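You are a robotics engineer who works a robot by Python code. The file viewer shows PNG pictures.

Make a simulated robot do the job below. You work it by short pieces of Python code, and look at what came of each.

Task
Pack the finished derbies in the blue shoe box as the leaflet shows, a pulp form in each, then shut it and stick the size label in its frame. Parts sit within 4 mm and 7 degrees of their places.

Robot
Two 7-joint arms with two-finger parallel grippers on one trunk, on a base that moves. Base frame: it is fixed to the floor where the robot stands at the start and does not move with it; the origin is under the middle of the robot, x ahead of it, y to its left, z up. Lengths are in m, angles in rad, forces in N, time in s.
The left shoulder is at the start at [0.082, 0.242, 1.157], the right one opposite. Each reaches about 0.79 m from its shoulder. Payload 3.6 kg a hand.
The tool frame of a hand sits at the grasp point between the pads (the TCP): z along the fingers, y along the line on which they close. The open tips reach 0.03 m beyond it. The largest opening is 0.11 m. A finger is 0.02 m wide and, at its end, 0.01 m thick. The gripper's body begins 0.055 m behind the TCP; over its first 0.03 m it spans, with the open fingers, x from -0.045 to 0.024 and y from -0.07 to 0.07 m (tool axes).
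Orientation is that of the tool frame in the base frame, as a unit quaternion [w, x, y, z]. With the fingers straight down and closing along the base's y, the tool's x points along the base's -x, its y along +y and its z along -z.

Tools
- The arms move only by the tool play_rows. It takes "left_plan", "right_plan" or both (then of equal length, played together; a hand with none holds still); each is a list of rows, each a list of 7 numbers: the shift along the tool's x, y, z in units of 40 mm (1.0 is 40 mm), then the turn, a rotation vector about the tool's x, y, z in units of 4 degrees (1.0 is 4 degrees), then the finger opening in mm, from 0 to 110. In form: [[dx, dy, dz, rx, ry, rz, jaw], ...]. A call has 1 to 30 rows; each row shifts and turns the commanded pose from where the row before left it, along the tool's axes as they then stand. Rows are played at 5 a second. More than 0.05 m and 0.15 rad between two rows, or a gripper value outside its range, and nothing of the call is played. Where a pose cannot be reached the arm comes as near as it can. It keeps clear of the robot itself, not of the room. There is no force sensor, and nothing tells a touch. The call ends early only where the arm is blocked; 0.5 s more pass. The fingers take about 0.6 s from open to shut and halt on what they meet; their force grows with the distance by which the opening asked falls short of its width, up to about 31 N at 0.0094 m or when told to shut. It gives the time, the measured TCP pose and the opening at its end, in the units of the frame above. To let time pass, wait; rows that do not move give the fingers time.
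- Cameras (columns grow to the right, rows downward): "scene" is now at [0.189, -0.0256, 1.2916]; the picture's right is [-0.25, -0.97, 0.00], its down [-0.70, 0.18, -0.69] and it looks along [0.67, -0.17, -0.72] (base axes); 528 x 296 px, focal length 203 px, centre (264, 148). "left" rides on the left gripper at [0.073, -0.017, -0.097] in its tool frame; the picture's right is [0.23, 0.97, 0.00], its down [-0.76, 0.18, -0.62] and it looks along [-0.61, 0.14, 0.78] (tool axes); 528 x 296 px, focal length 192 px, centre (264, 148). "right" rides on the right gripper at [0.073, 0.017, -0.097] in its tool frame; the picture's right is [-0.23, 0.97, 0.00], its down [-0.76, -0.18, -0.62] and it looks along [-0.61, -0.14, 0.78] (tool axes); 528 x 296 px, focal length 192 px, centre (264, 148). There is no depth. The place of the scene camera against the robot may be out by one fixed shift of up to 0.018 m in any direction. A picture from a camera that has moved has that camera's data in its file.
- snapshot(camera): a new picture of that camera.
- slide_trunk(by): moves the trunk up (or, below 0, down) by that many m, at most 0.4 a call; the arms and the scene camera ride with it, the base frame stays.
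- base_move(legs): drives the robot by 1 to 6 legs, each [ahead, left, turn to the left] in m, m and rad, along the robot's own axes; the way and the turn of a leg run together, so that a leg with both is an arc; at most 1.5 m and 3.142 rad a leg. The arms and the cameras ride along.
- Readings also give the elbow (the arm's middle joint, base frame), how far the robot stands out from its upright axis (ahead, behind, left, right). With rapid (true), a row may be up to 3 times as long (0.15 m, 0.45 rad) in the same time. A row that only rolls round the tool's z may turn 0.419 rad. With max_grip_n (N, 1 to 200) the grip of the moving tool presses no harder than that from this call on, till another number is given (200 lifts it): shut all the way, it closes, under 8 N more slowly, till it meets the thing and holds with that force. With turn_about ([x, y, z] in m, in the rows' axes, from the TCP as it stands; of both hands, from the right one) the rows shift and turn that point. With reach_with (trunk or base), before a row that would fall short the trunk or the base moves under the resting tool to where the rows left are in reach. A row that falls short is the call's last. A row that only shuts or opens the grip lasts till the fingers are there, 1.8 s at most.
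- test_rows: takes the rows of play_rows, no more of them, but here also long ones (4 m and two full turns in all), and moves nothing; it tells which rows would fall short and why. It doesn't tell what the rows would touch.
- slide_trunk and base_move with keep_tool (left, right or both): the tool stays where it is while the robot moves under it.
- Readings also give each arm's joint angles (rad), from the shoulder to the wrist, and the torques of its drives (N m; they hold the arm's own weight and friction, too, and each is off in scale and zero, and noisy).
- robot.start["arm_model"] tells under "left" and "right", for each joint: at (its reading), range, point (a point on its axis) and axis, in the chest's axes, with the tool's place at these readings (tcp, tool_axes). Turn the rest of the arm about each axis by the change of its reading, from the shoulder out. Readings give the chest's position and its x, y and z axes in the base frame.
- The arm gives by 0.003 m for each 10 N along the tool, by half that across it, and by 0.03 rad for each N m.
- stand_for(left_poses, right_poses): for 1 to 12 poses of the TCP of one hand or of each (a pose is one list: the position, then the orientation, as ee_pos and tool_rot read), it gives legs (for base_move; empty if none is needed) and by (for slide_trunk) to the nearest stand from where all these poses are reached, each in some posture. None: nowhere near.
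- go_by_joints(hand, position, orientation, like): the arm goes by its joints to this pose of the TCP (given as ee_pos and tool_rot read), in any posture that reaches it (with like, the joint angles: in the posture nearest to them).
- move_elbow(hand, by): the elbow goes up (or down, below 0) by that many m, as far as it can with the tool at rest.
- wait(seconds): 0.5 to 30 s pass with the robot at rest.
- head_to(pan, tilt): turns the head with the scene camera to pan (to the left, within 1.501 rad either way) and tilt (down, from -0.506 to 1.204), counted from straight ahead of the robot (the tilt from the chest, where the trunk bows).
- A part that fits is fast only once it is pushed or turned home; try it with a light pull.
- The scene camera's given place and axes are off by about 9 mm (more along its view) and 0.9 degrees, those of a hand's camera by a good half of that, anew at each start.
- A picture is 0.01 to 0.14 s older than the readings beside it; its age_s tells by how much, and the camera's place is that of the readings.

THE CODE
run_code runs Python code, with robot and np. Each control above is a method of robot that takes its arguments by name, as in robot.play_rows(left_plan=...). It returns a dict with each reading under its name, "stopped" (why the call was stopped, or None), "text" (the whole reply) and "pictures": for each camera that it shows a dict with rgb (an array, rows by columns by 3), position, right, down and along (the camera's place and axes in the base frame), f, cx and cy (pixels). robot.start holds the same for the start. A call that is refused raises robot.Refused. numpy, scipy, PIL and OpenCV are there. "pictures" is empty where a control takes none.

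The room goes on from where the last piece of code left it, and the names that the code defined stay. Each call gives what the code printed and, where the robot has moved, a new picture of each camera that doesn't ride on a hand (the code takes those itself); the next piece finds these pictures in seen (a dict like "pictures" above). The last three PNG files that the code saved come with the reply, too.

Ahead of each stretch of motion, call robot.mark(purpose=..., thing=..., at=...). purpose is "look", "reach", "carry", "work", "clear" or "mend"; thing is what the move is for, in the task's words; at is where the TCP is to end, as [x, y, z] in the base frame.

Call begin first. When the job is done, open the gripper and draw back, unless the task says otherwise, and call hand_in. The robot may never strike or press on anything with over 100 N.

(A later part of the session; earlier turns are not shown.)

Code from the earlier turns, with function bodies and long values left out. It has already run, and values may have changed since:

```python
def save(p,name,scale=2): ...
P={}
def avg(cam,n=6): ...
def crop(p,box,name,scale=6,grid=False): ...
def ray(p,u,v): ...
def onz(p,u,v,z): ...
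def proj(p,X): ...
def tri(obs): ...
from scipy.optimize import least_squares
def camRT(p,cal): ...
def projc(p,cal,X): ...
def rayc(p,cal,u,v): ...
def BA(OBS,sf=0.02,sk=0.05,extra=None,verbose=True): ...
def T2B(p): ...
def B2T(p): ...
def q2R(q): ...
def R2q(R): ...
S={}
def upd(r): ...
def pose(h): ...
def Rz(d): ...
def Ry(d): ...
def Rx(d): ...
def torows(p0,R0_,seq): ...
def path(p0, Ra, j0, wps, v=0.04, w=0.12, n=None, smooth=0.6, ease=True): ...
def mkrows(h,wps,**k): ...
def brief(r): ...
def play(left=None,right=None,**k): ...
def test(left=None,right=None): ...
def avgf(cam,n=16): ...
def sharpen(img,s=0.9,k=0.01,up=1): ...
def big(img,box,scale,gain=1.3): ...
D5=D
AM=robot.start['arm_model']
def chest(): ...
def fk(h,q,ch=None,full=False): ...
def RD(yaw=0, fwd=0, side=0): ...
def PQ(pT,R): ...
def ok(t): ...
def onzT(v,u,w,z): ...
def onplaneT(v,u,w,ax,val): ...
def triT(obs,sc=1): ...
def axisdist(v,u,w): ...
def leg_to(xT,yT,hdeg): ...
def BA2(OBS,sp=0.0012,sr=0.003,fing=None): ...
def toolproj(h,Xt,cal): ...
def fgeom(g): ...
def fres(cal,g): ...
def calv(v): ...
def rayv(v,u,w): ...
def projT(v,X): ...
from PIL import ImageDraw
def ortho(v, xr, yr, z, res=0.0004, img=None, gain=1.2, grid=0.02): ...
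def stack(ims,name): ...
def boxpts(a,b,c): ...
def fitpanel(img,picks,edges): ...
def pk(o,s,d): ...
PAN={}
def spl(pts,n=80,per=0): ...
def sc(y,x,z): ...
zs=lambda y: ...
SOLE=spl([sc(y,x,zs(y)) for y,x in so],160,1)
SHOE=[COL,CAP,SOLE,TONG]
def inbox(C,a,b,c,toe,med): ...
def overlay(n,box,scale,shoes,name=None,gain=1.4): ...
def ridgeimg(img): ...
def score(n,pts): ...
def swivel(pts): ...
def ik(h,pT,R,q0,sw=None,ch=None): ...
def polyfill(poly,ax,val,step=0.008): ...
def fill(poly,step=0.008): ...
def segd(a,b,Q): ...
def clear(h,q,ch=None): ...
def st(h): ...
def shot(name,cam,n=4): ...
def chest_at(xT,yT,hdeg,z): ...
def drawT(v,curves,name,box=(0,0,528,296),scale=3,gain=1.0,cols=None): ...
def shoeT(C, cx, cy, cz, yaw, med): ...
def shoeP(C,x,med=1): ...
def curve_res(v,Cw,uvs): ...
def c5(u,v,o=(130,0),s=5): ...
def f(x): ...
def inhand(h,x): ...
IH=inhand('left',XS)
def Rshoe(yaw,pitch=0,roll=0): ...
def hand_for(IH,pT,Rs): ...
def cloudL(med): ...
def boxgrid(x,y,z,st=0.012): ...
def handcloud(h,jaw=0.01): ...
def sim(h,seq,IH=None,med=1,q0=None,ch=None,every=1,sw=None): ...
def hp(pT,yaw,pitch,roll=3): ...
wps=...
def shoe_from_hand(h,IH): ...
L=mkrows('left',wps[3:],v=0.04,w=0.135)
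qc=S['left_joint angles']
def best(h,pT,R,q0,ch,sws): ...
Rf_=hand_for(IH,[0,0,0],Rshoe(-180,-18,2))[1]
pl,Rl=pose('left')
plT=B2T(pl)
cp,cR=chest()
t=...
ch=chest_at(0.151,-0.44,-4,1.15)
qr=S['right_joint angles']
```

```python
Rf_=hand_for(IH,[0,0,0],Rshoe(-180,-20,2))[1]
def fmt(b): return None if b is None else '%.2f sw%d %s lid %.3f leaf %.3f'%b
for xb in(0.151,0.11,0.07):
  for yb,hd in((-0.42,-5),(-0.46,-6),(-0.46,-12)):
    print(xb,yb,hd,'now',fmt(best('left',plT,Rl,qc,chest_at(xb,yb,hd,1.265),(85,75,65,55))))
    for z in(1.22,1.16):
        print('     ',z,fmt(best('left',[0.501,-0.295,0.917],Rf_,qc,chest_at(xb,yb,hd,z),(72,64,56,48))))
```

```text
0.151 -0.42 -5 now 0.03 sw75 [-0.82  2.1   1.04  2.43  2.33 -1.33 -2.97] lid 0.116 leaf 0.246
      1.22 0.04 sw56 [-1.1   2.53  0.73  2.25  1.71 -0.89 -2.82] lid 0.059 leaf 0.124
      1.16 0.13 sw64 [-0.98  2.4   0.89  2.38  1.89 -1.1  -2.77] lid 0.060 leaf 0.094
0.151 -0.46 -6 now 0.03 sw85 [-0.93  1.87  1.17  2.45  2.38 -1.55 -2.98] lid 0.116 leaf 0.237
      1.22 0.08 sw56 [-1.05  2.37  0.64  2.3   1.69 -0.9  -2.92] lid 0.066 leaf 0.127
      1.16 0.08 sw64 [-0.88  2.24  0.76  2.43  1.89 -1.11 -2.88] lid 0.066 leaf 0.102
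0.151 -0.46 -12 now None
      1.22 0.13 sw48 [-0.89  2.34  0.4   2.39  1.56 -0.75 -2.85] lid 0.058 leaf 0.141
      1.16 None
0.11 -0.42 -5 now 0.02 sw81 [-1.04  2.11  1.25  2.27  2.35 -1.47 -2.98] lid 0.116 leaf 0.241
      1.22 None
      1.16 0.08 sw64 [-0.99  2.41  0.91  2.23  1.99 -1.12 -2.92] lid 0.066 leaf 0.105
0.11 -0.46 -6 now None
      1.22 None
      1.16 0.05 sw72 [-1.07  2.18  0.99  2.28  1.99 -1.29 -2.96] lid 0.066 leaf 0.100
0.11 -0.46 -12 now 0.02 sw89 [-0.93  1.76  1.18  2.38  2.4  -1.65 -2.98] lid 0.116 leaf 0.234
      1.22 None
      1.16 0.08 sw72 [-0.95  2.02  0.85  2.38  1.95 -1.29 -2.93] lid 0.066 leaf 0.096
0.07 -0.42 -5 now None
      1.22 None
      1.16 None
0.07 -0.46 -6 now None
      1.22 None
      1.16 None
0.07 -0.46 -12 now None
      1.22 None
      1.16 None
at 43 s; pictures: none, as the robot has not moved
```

```python
for z in(1.265,1.22,1.17):
    ch=chest_at(0.151,-0.41,-5,z)
    for hz in(1.13,1.07,1.02,0.97,0.917):
        pT=plT if hz==1.13 else [0.495,-0.293,hz]
        print(z,hz,fmt(best('left',pT,Rl if hz==1.13 else Rf_,qc,ch,(80,72,64,56,48))))
```

```text
1.265 1.13 0.09 sw80 [-1.    2.1   1.24  2.42  2.32 -1.42 -2.86] lid 0.116 leaf 0.236
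1.265 1.07 0.13 sw64 [-0.96  2.42  0.96  2.29  2.14 -1.18 -2.88] lid 0.073 leaf 0.224
1.265 1.02 0.05 sw64 [-1.1   2.44  0.92  2.27  1.94 -1.11 -2.84] lid 0.072 leaf 0.185
1.265 0.97 None
1.265 0.917 None
1.22 1.13 0.09 sw80 [-0.8   2.09  1.26  2.43  2.51 -1.49 -2.84] lid 0.116 leaf 0.231
1.22 1.07 0.18 sw72 [-0.94  2.34  1.17  2.34  2.3  -1.41 -2.77] lid 0.073 leaf 0.199
1.22 1.02 0.15 sw64 [-0.92  2.41  0.95  2.34  2.1  -1.16 -2.83] lid 0.072 leaf 0.180
1.22 0.97 0.09 sw64 [-1.07  2.44  0.91  2.32  1.89 -1.1  -2.78] lid 0.069 leaf 0.142
1.22 0.917 0.02 sw57 [-1.12  2.55  0.75  2.26  1.69 -0.9  -2.77] lid 0.061 leaf 0.121
1.17 1.13 0.12 sw80 [-0.6   2.1   1.29  2.39  2.74 -1.59 -2.81] lid 0.116 leaf 0.224
1.17 1.07 0.17 sw72 [-0.77  2.32  1.23  2.35  2.5  -1.49 -2.74] lid 0.073 leaf 0.190
1.17 1.02 0.12 sw64 [-0.73  2.38  1.    2.39  2.3  -1.24 -2.83] lid 0.072 leaf 0.173
1.17 0.97 0.11 sw64 [-0.87  2.41  0.95  2.4   2.07 -1.16 -2.78] lid 0.070 leaf 0.135
1.17 0.917 0.13 sw64 [-1.03  2.44  0.9   2.38  1.84 -1.09 -2.72] lid 0.061 leaf 0.095
at 43 s; pictures: none, as the robot has not moved
```

```python
robot.mark(purpose='carry',thing='left derby',at=list(T2B([0.501,-0.295,0.917])))
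r=upd(robot.base_move(legs=[leg_to(0.151,-0.41,-5)],keep_tool='left'));brief(r);print(r['robot x, y, heading']);st('left')
if not r['stopped']:
    r=upd(robot.slide_trunk(by=-0.09));brief(r);st('left');print(r['chest position'])
shot('l16','left',8);shot('s16','scene',6);shot('r16','right',4)
x=shoe_from_hand('left',IH);print(x)
drawT('s16',[shoeP(C,x) for C in SHOE],'a.png')
save(P['l16'],'b.png',3)
```

```text
t 45.3 stopped None
left T [ 0.4707 -0.2623  1.1271] open 0.0059 q [-1.138, 2.066, 1.386, 2.424, 2.323, -1.506, -2.817] elbT [0.4056 0.0692 1.3179]
right T [ 0.5287 -1.0061  1.1984] open 0.1101 q [1.997, 0.155, 1.611, 1.18, 0.426, 2.244, -0.731] elbT [ 0.4623 -0.761   1.3672]
[0.2176, -0.3854, 0.076]
left swivel 85 ({'lid': array([0.302, 0.116, 0.103]), 'leaf': array([0.254, 0.227, 0.213])}, array([0.409, 0.068, 1.317]))
t 47.3 stopped None
left T [ 0.4706 -0.2615  1.0392] open 0.0059 q [-0.524, 2.175, 0.812, 2.506, 2.339, -1.145, -3.023] elbT [0.4076 0.0554 1.3114]
right T [ 0.528  -1.0069  1.1091] open 0.1101 q [2.073, 0.127, 1.578, 1.302, 0.417, 2.239, -0.829] elbT [ 0.4868 -0.754   1.2749]
left swivel 66 ({'lid': array([0.279, 0.097, 0.097]), 'leaf': array([0.251, 0.178, 0.186])}, array([0.406, 0.055, 1.311]))
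[0.2725, -0.3783, 1.1754]
[ 0.4971 -0.3246  0.9615  0.0518  0.3378 -3.1155]
at 47 s; pictures: scene, a.png, b.png
```

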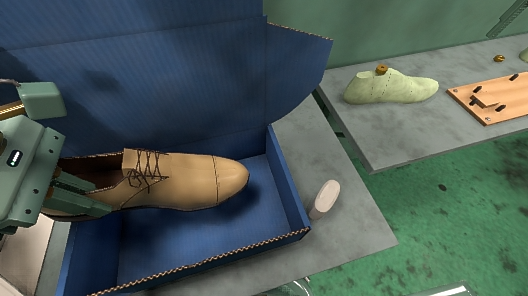

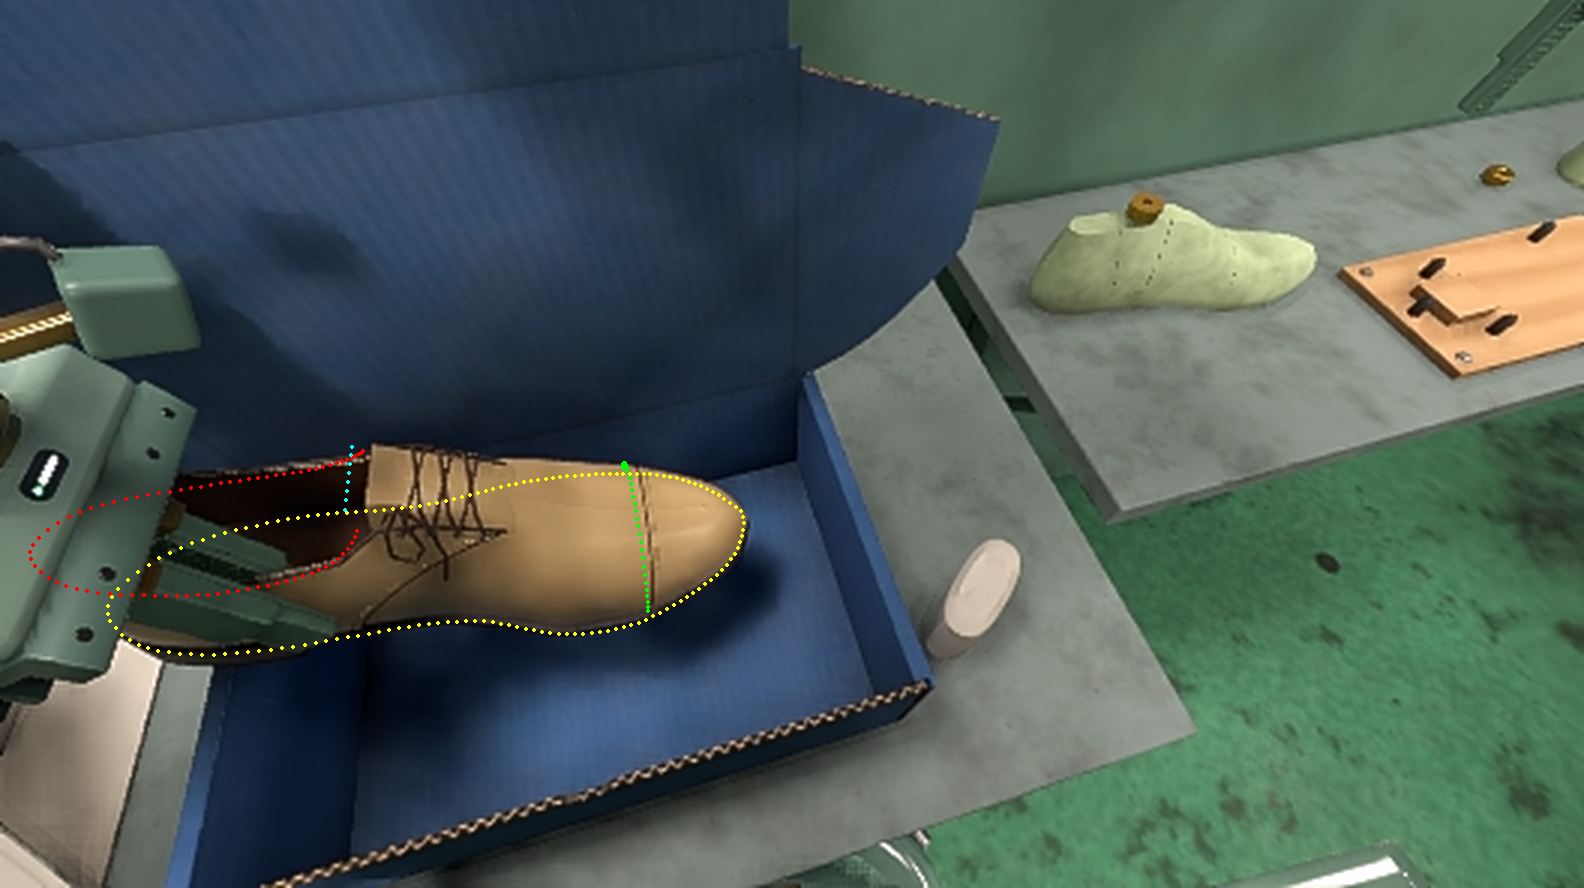

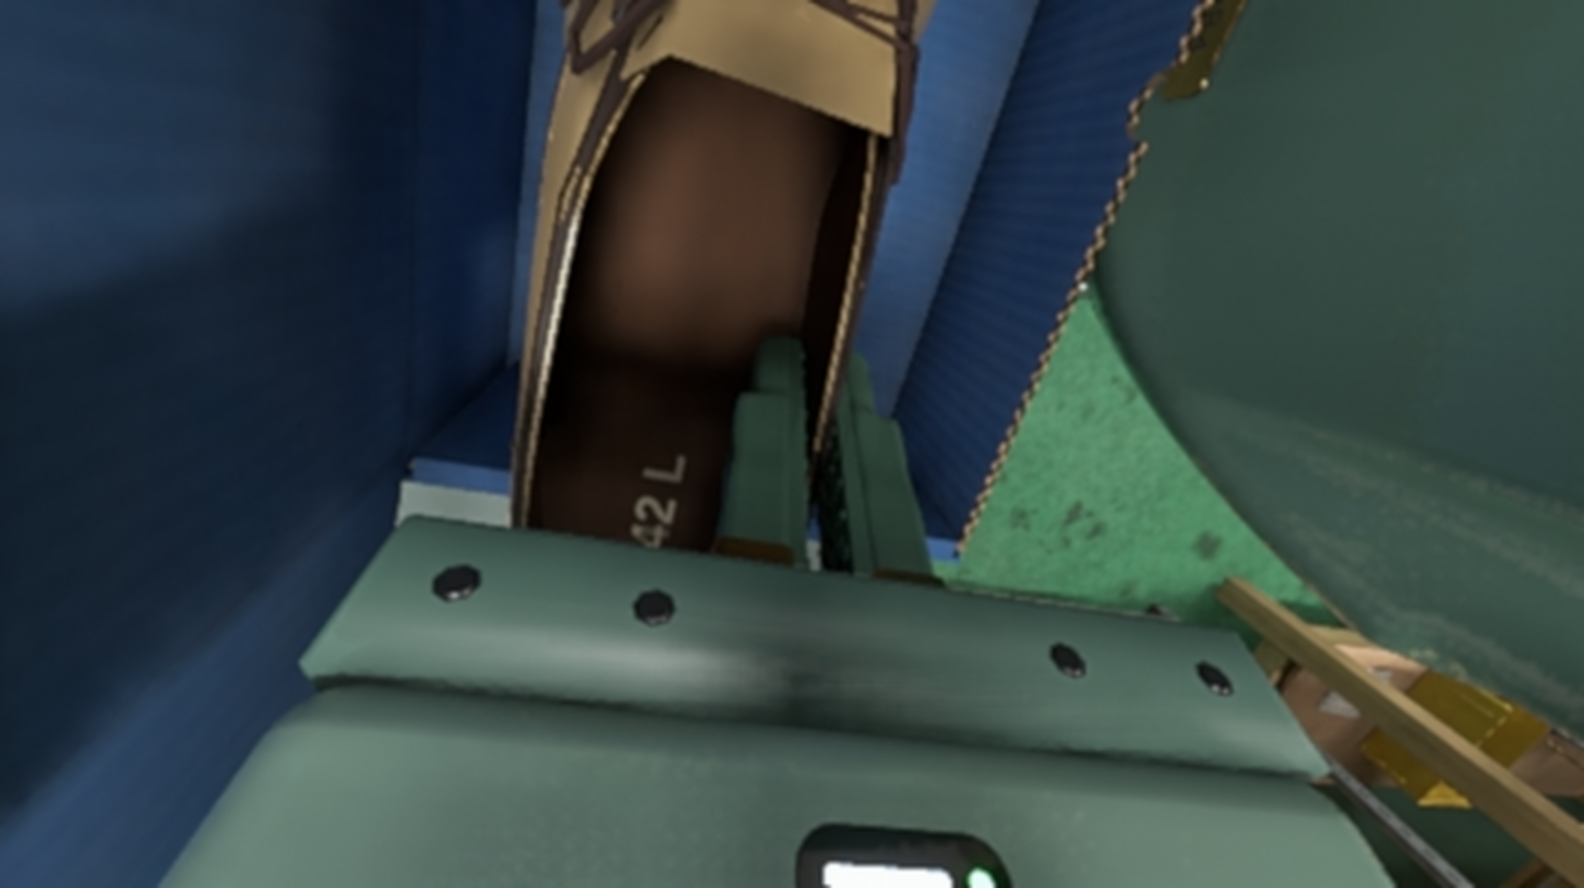

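```python
Rs_=Rshoe(-180,-19,2);Rf_=hand_for(IH,[0,0,0],Rs_)[1]
def tip_pose(tipT,R): return T2B(tipT)-R[:,2]*0.03
wps=[(tip_pose([0.488,-0.302,1.0],Rf_),Rf_,0),(tip_pose([0.494,-0.306,0.948],Rf_),Rf_,0)]
p,R=pose('left');seq=path(p,R,0,wps,v=0.018,w=0.05);qe=sim('left',seq,IH,every=2)
L=torows(p,R,seq);t=test(L)
if ok(t):
    r=play(L);st('left')
    shot('l17','left',8);shot('s17','scene',8)
    x=shoe_from_hand('left',IH);print(x,shoeP(SOLE,x)[:,2].min())
    drawT('s17',[shoeP(C,x) for C in SHOE],'a.png',(20,100,340,296),5)
    save(P['l17'],'b.png',3)
```

```text
0 [ 0.475 -0.269  1.037] e0.0 q[-0.58  2.23  0.86  2.48  2.33 -1.15 -2.98] sw65 arm lid[0.269 0.093 0.093] leaf[0.245 0.179] hand 0.041 box 0.079 wall 0.319 shoe 0.030 box 0.026 wall 0.307
 2 [ 0.489 -0.295  1.027] e0.0 q[-0.64  2.43  0.89  2.4   2.32 -1.12 -2.92] sw58 arm lid[0.246 0.078 0.078] leaf[0.24  0.193] hand 0.026 box 0.089 wall 0.304 shoe 0.024 box 0.014 wall 0.293
 4 [ 0.494 -0.3    0.996] e0.0 q[-0.73  2.47  0.86  2.38  2.18 -1.05 -2.89] sw57 arm lid[0.228 0.073 0.073] leaf[0.222 0.172] hand 0.022 box 0.078 wall 0.300 shoe 0.024 box 0.009 wall 0.289
 6 [ 0.496 -0.301  0.978] e0.0 q[-0.78  2.49  0.84  2.37  2.1  -1.01 -2.87] sw57 arm lid[0.217 0.071 0.071] leaf[0.211 0.16 ] hand 0.019 box 0.064 wall 0.297 shoe 0.028 box 0.007 wall 0.286
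7 rows: every row is in reach
t 49.1 stopped None
left T [ 0.4972 -0.302   0.9778] open 0.0059 q [-0.922, 2.4, 0.97, 2.375, 2.047, -1.138, -2.793] elbT [ 0.4867 -0.0044  1.2804]
right T [ 0.5271 -1.0054  1.1091] open 0.1101 q [2.049, 0.127, 1.581, 1.302, 0.438, 2.231, -0.82] elbT [ 0.4868 -0.754   1.2749]
["left joints allow a turn about the tool's z of: [0.349, -5.934]"]
left swivel 65 ({'lid': array([0.204, 0.07 , 0.071]), 'leaf': array([0.185, 0.14 , 0.215])}, array([ 0.487, -0.005,  1.282]))
[ 0.524  -0.3571  0.8944  0.0605  0.4927 -3.0972] 0.8606306684820481
at 49 s; pictures: scene, a.png, b.png
```

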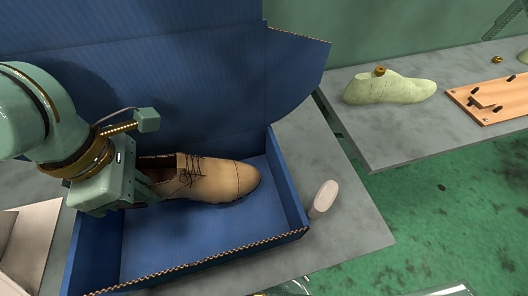

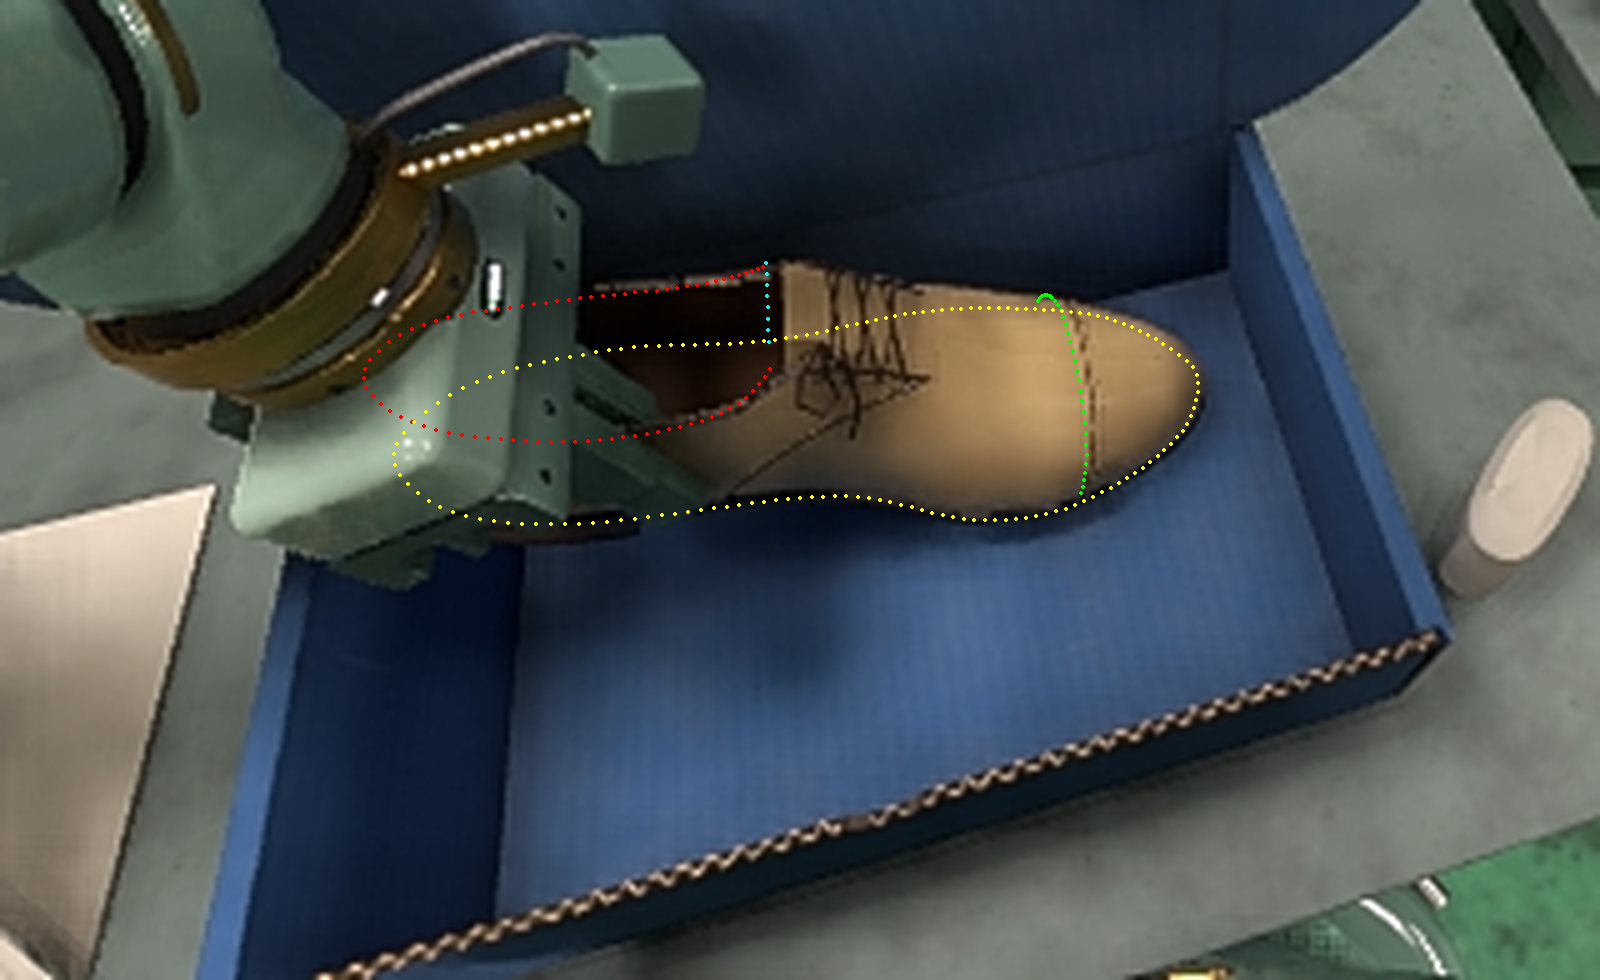

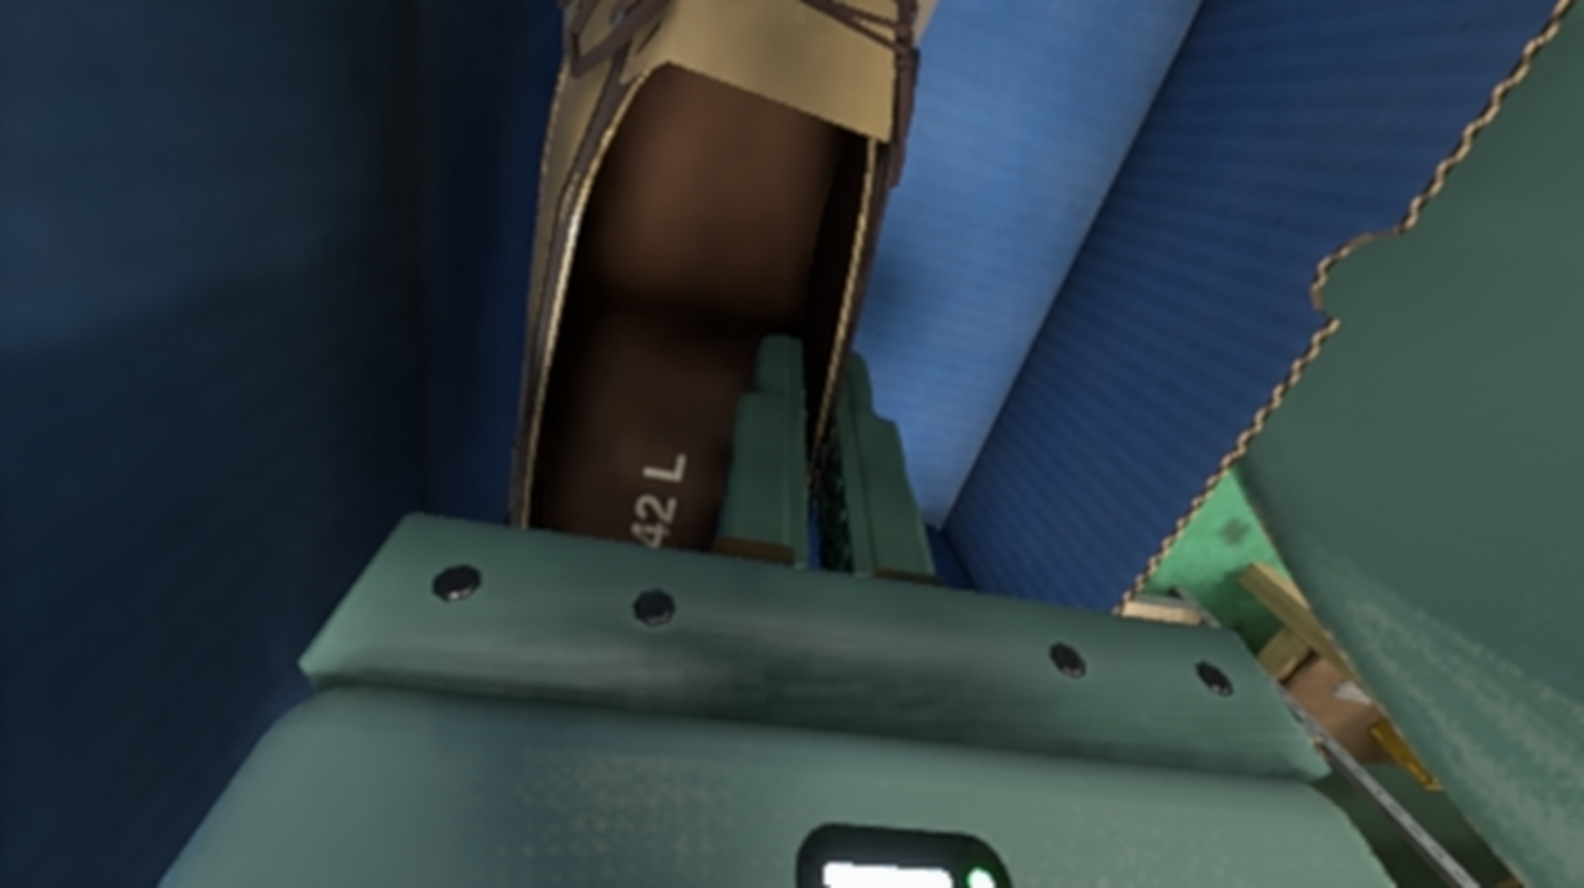

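```python
wps=[(tip_pose([0.497,-0.304,0.893],Rf_),Rf_,0)]
L=mkrows('left',wps,v=0.014);t=test(L)
if ok(t):
    r=play(L);st('left')
    shot('l18','left',8);shot('s18','scene',8)
    x=np.r_[0.524,-0.369,0.853,0,0,np.pi]
    BOXE=[np.linspace(a,b,50) for a,b in[((0.58,-0.201,0.853),(0.58,-0.538,0.853)),((0.372,-0.201,0.853),(0.58,-0.201,0.853)),((0.372,-0.538,0.853),(0.58,-0.538,0.853)),((0.369,-0.192,0.963),(0.369,-0.546,0.963)),((0.369,-0.546,0.963),(0.583,-0.546,0.963)),((0.369,-0.192,0.963),(0.583,-0.192,0.963))]]
    drawT('s18',[shoeP(C,x) for C in SHOE]+BOXE,'a.png',(20,100,340,296),5)
    drawT('l18',[shoeP(C,x) for C in SHOE]+BOXE,'b.png')
```

```text
6 rows: every row is in reach
t 50.6 stopped None
left T [ 0.4987 -0.2982  0.9231] open 0.006 q [-1.117, 2.433, 0.916, 2.311, 1.824, -1.08, -2.787] elbT [ 0.5048 -0.0139  1.2468]
right T [ 0.5274 -1.0052  1.1089] open 0.1101 q [1.988, 0.127, 1.55, 1.302, 0.475, 2.267, -0.852] elbT [ 0.4896 -0.7548  1.2732]
["left joints allow a turn about the tool's z of: [0.175, -5.76]"]
left swivel 65 ({'lid': array([0.169, 0.061, 0.067]), 'leaf': array([0.148, 0.099, 0.206])}, array([ 0.504, -0.014,  1.248]))
at 51 s; pictures: scene, a.png, b.png
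```

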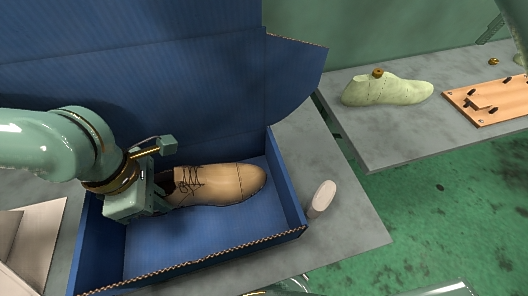

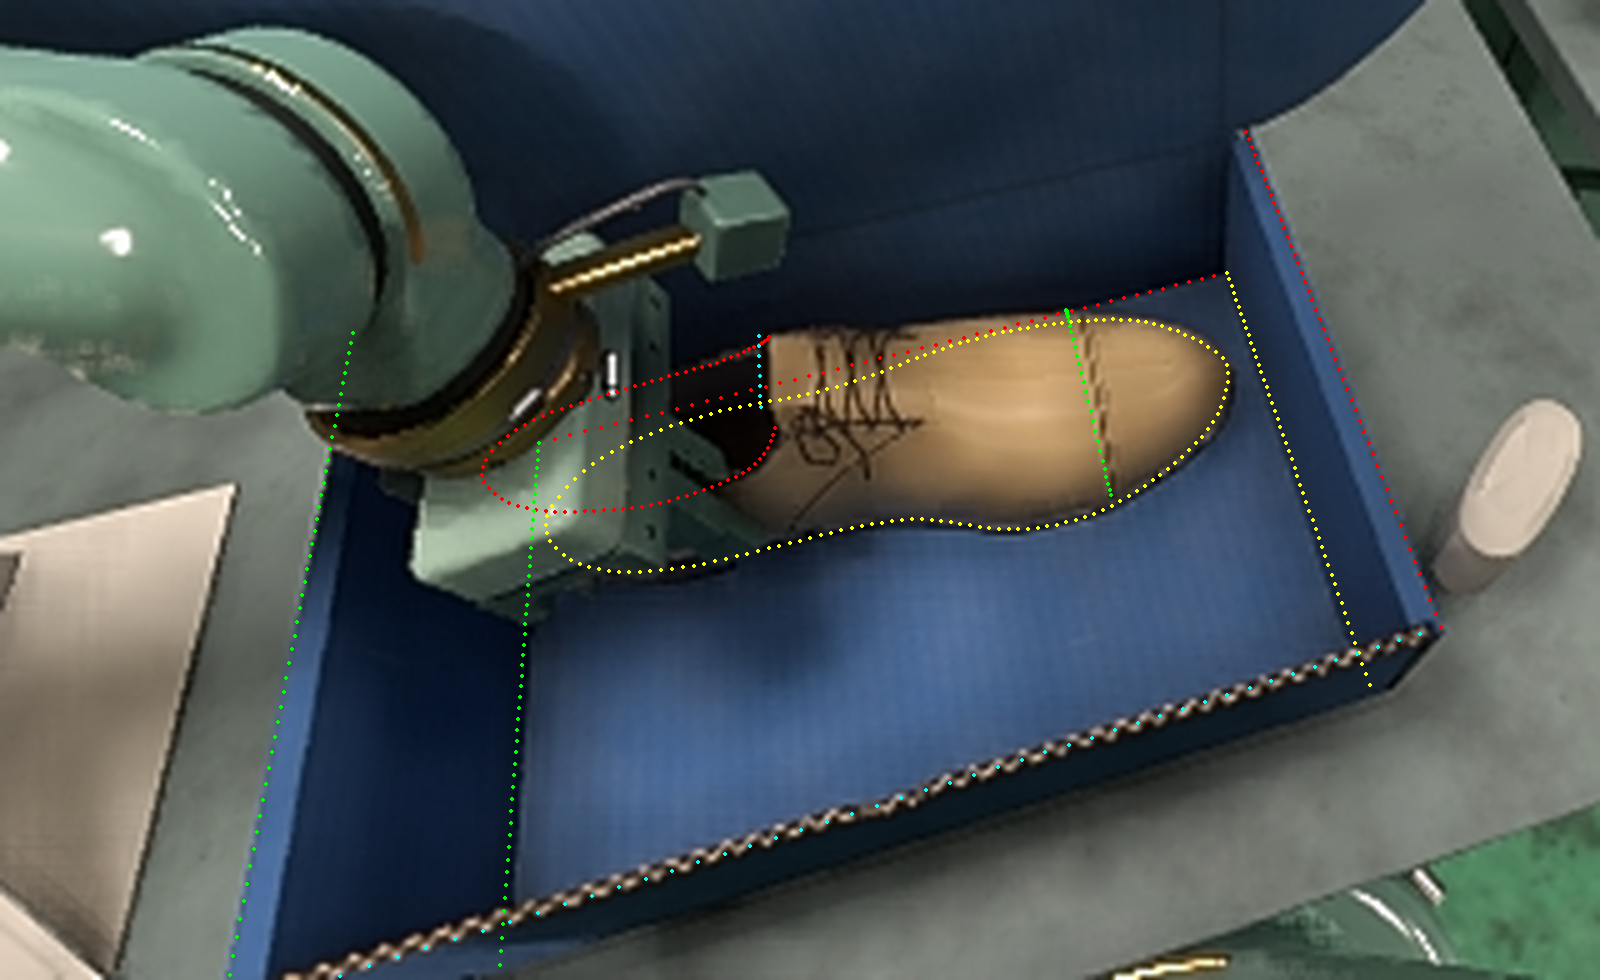

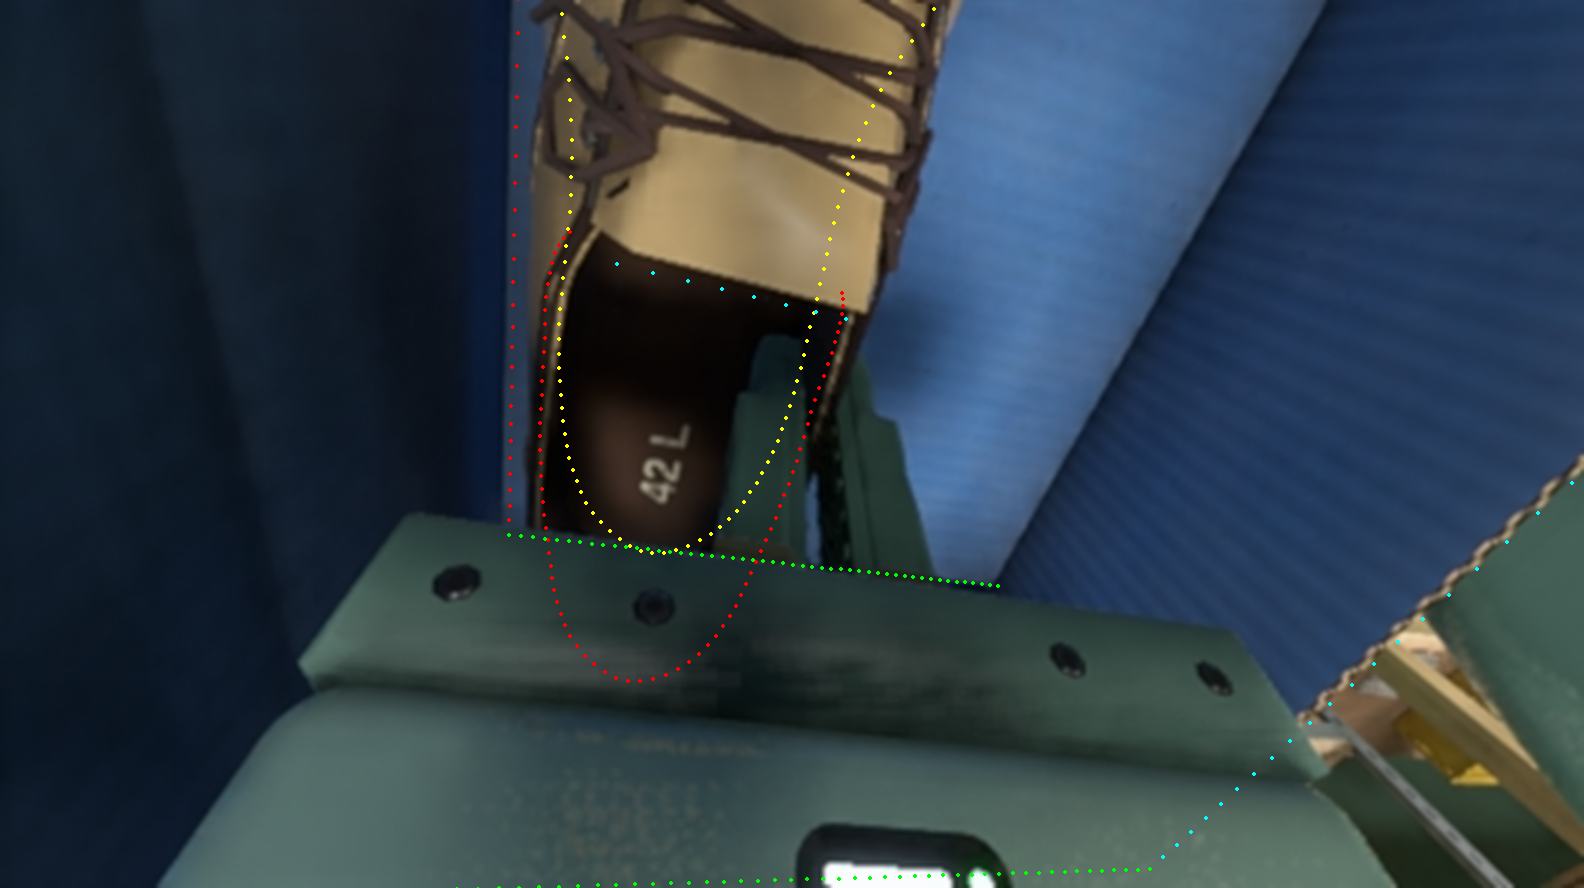

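```python
def relrows(h,dT,jaw,n=1):
    p,R=pose(h);d=R.T@T2B(dT)/0.04/n;return [[float(a) for a in d]+[0,0,0,jaw]]*n
L=relrows('left',[0.003,0.003,-0.003],0,2)+[[0,0,0,0,0,0,0]]
r=play(L)
robot.mark(purpose='clear',thing='left derby',at=list(T2B([0.47,-0.27,1.06])))
p,R=pose('left')
L=[[0,0,0,0,0,0,22]]+torows(p,R,path(p,R,22,[(p+T2B([0,0.008,0.06]),R,22),(T2B([0.475,-0.27,1.06]),RD(90,0,-5),30)],v=0.03))
t=test(L)
r=play(L);st('left')
shot('l19','left',8);shot('s19','scene',8)
x=np.r_[0.527,-0.368,0.853,0,0,np.pi]
drawT('s19',[shoeP(C,x) for C in SHOE]+BOXE,'a.png',(20,100,340,296),5)
drawT('l19',[shoeP(C,x) for C in SHOE]+BOXE,'b.png')
```

```text
t 51.4 stopped None
left T [ 0.5013 -0.2955  0.9214] open 0.006 q [-1.122, 2.428, 0.913, 2.3, 1.824, -1.08, -2.803] elbT [ 0.5031 -0.0113  1.2466]
right T [ 0.5275 -1.0059  1.1086] open 0.1101 q [1.988, 0.129, 1.55, 1.302, 0.473, 2.267, -0.852] elbT [ 0.4888 -0.7553  1.2706]
["left joints allow a turn about the tool's z of: [0.175, -5.76]"]
8 rows: every row is in reach
t 54.0 stopped None
left T [ 0.4759 -0.2728  1.0575] open 0.0302 q [-0.67, 2.33, 1.023, 2.482, 2.3, -1.354, -2.772] elbT [0.4393 0.0146 1.3393]
right T [ 0.5278 -1.0055  1.1087] open 0.1101 q [1.988, 0.129, 1.55, 1.302, 0.475, 2.267, -0.852] elbT [ 0.4912 -0.7512  1.2697]
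["left joints allow a turn about the tool's z of: [0.524, -6.109]"]
left swivel 65 ({'lid': array([0.268, 0.11 , 0.109]), 'leaf': array([0.254, 0.214, 0.216])}, array([0.439, 0.015, 1.338]))
at 54 s; pictures: scene, a.png, b.png
```

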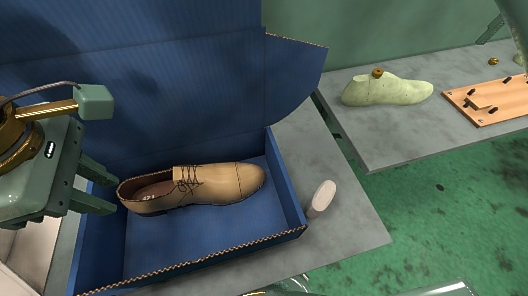

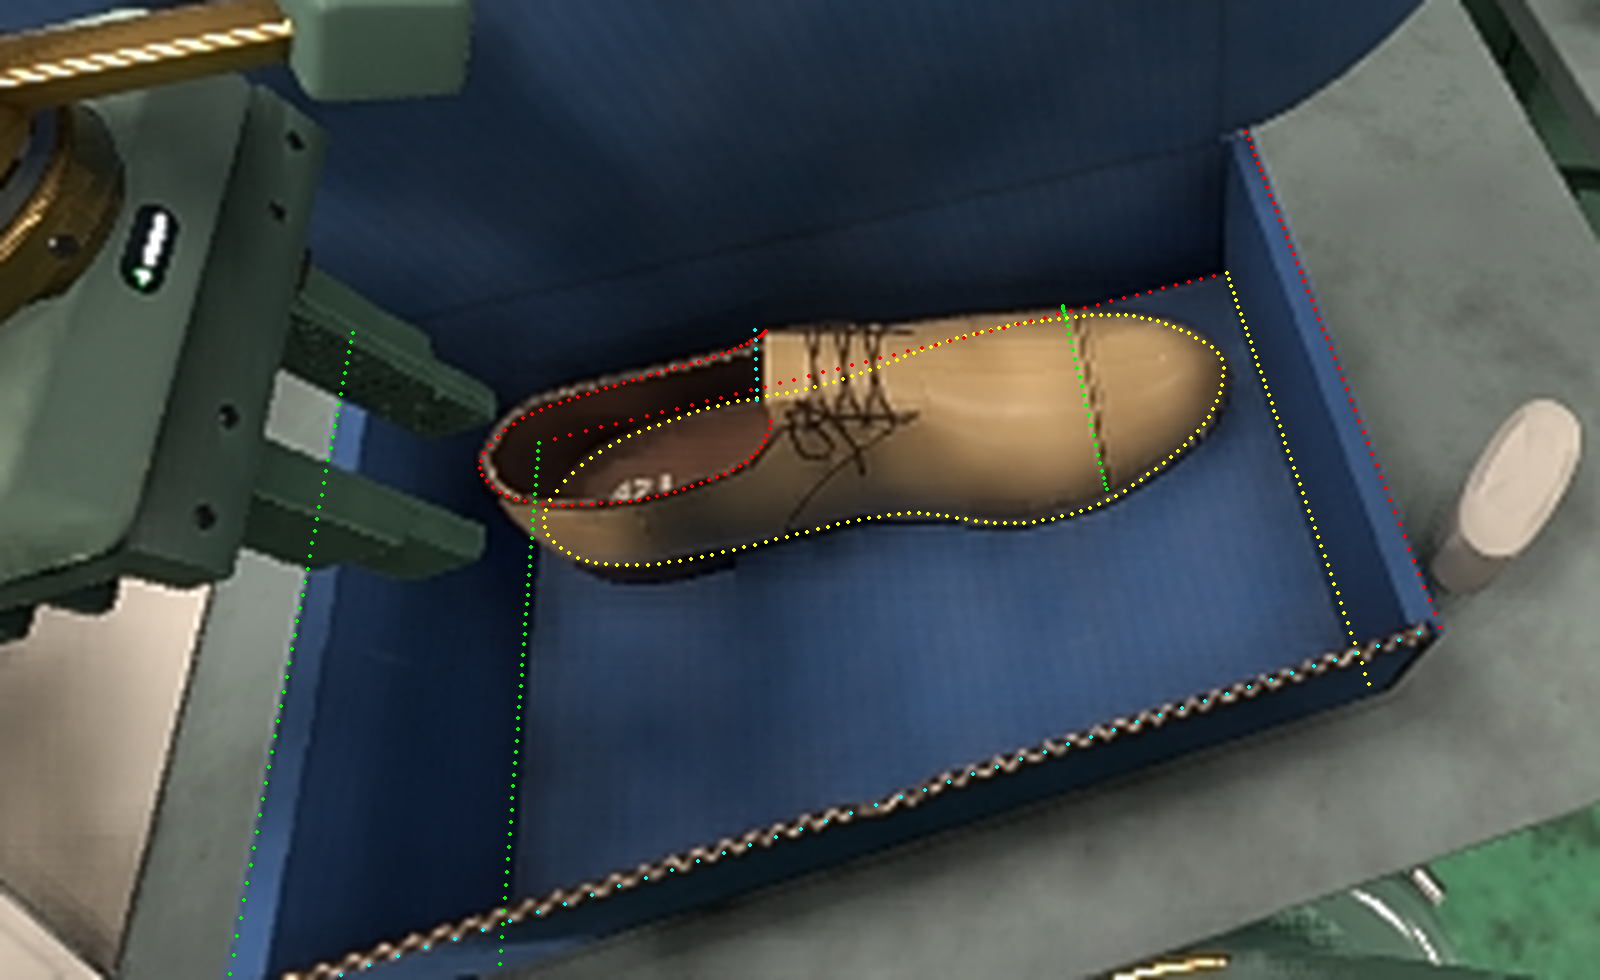

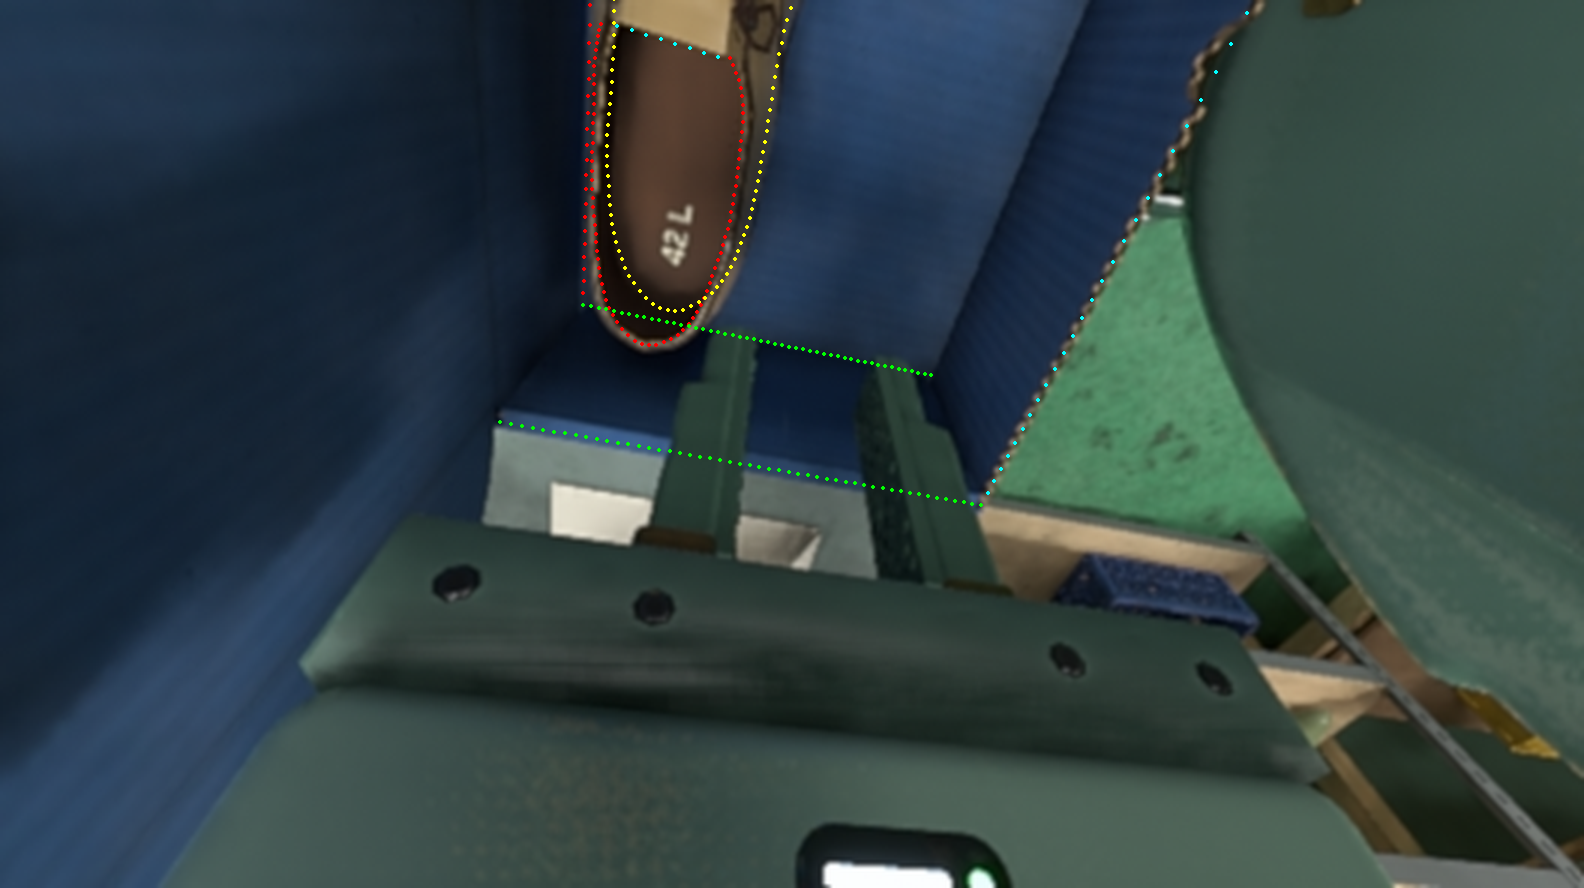

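```python
crop(P['s19'],(295,170,350,228),'a.png',16,True)
crop(P['r8'],(300,98,345,142),'b.png',20,True)
crop(P['r7'],(175,70,210,113),'c.png',20,True)
```

```text
at 54 s; pictures: a.png, b.png, c.png
```

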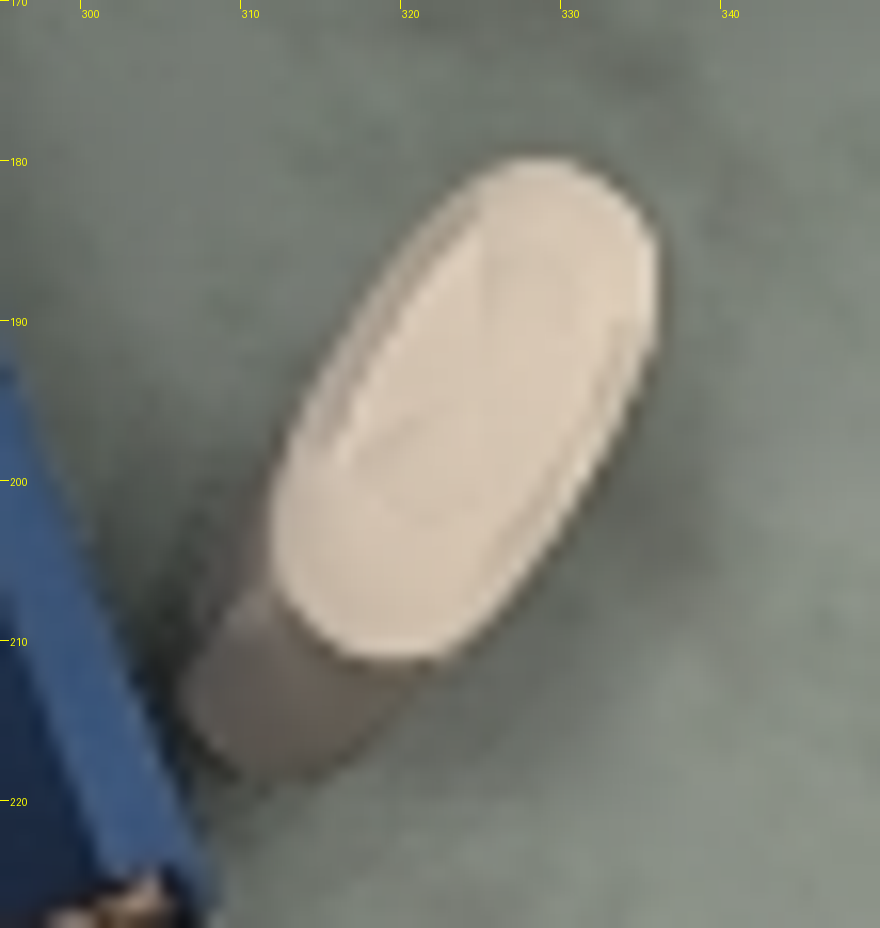

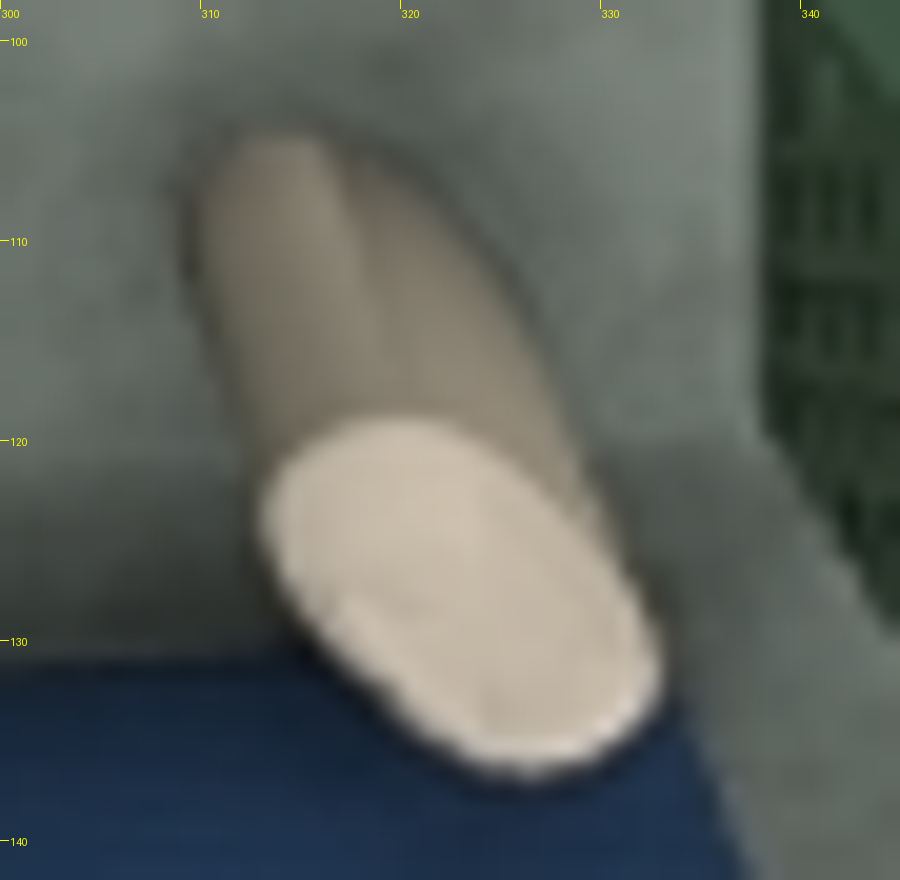

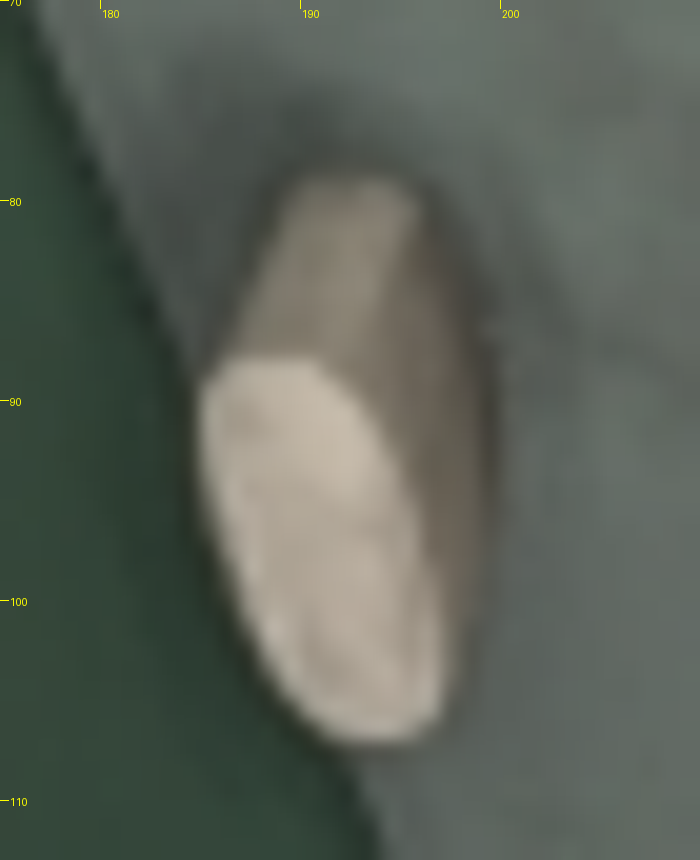

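```python
def oval(x,y,z,yaw,a,b,n=2.3,k=0,N=120):
    t=np.linspace(0,2*np.pi,N);c,s=np.cos(t),np.sin(t)
    u=a*np.sign(c)*np.abs(c)**(2/n);w=b*np.sign(s)*np.abs(s)**(2/n)*(1+k*u/a)
    return np.c_[u,w,0*t]@Rz(yaw).T+[x,y,z]
def cp_(o,s,l): return [np.array([o[0]+u/s,o[1]+v/s]) for u,v in l]
f1={'s19':cp_((295,170),16,[(535,157),(610,180),(655,250),(655,340),(610,470),(540,570),(460,650),(390,660),(310,625),(272,530),(290,430),(350,320),(420,225),(480,172)]),
    'r8':cp_((300,98),20,[(400,415),(320,440),(262,515),(300,600),(380,690),(450,750),(530,775),(610,745),(660,680),(630,590),(560,495),(480,438)]),
    'r6':cp_((55,0),7,[(1040,10),(1085,70),(1150,125),(1205,149),(1240,115),(1225,65),(1180,20)])}
f2={'r7':cp_((175,70),20,[(270,357),(215,380),(200,440),(222,560),(275,675),(340,738),(400,742),(440,700),(440,620),(410,490),(360,400),(320,365)]),
    'r6':cp_((55,0),7,[(80,255),(110,228),(160,245),(220,310),(262,380),(270,420),(245,437),(190,410),(125,345),(90,295)])}
b1={'s19':cp_((295,170),16,[(180,700),(215,760),(270,782),(340,765),(400,712),(200,610)]),'r8':cp_((300,98),20,[(280,125),(210,170),(190,240),(370,150),(450,210),(510,280)])}
def f(x):
    o=[curve_res(v,oval(x[0],x[1],x[2],x[3],x[4],x[5],x[6]),u) for v,u in f1.items()]+[curve_res(v,oval(x[7],x[8],x[2],x[9],x[4],x[5],x[6]),u) for v,u in f2.items()]
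    o+=[curve_res(v,oval(x[0],x[1],0.85,x[3],x[10],x[11],x[6]),u) for v,u in b1.items()]
    return np.concatenate(o)
c1=onzT('s19',324,195.5,0.91);c2=onzT('r7',191,97.5,0.91);print(c1,c2)
s=least_squares(f,[c1[0],c1[1],0.91,-50,0.04,0.02,2.3,c2[0],c2[1],90,0.038,0.018],x_scale=[.01,.01,.01,10,.01,.01,1,.01,.01,10,.01,.01]);FX=s.x;print(FX,s.fun.round(1))
M,img=PAN['5'];box=(128,225,203,270);im=big(img,box,20,1.4);d=ImageDraw.Draw(im)
for (a,b) in((-0.101,0.056),(0.101,-0.0455)):
    C=oval(a,b,0.003+0.023+FX[2]-0.85,0,FX[4],FX[5],FX[6],N=50);U=(np.c_[C,np.ones(len(C))]@M-box[:2])*20
    for u in U: d.ellipse([u[0]-2,u[1]-2,u[0]+2,u[1]+2],fill=(255,0,0))
im.save('a.png')
big(D5,(484,100,518,124),30,1.2).save('b.png')
big(D5,(440,145,482,180),30,1.25).save('c.png')
```

```text
[ 0.4211 -0.6143  0.91  ] [ 0.8148 -0.6141  0.91  ]
[  0.421   -0.6139   0.9139 -52.3256   0.0375   0.0178   2.4159   0.8117  -0.6164  82.1077   0.0359   0.0164] [-0.   0.1 -0.2 -0.2  0.3 -0.1  0.2 -0.3 -0.2 -0.3 -0.2 -0.4 -0.4 -0.  -0.   0.2  0.7  0.  -0.1  0.2  0.3 -0.2 -0.4 -0.7 -0.4 -0.4 -0.3 -0.5 -0.3
  0.   0.1  0.1 -0.5 -0.5 -0.1  0.1  0.  -0.1  0.3  0.4 -0.  -0.5 -0.5 -0.6 -0.5  0.1  0.5  1.8  1.6  0.9 -0.  -0.1  0.4  1.1  1.1  0.4  0.3 -0.1
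 -0.1  0.  -0.4 -0.1 -0.4 -0.1 -0.2  0.2  0.4]
at 54 s; pictures: a.png, b.png, c.png
```

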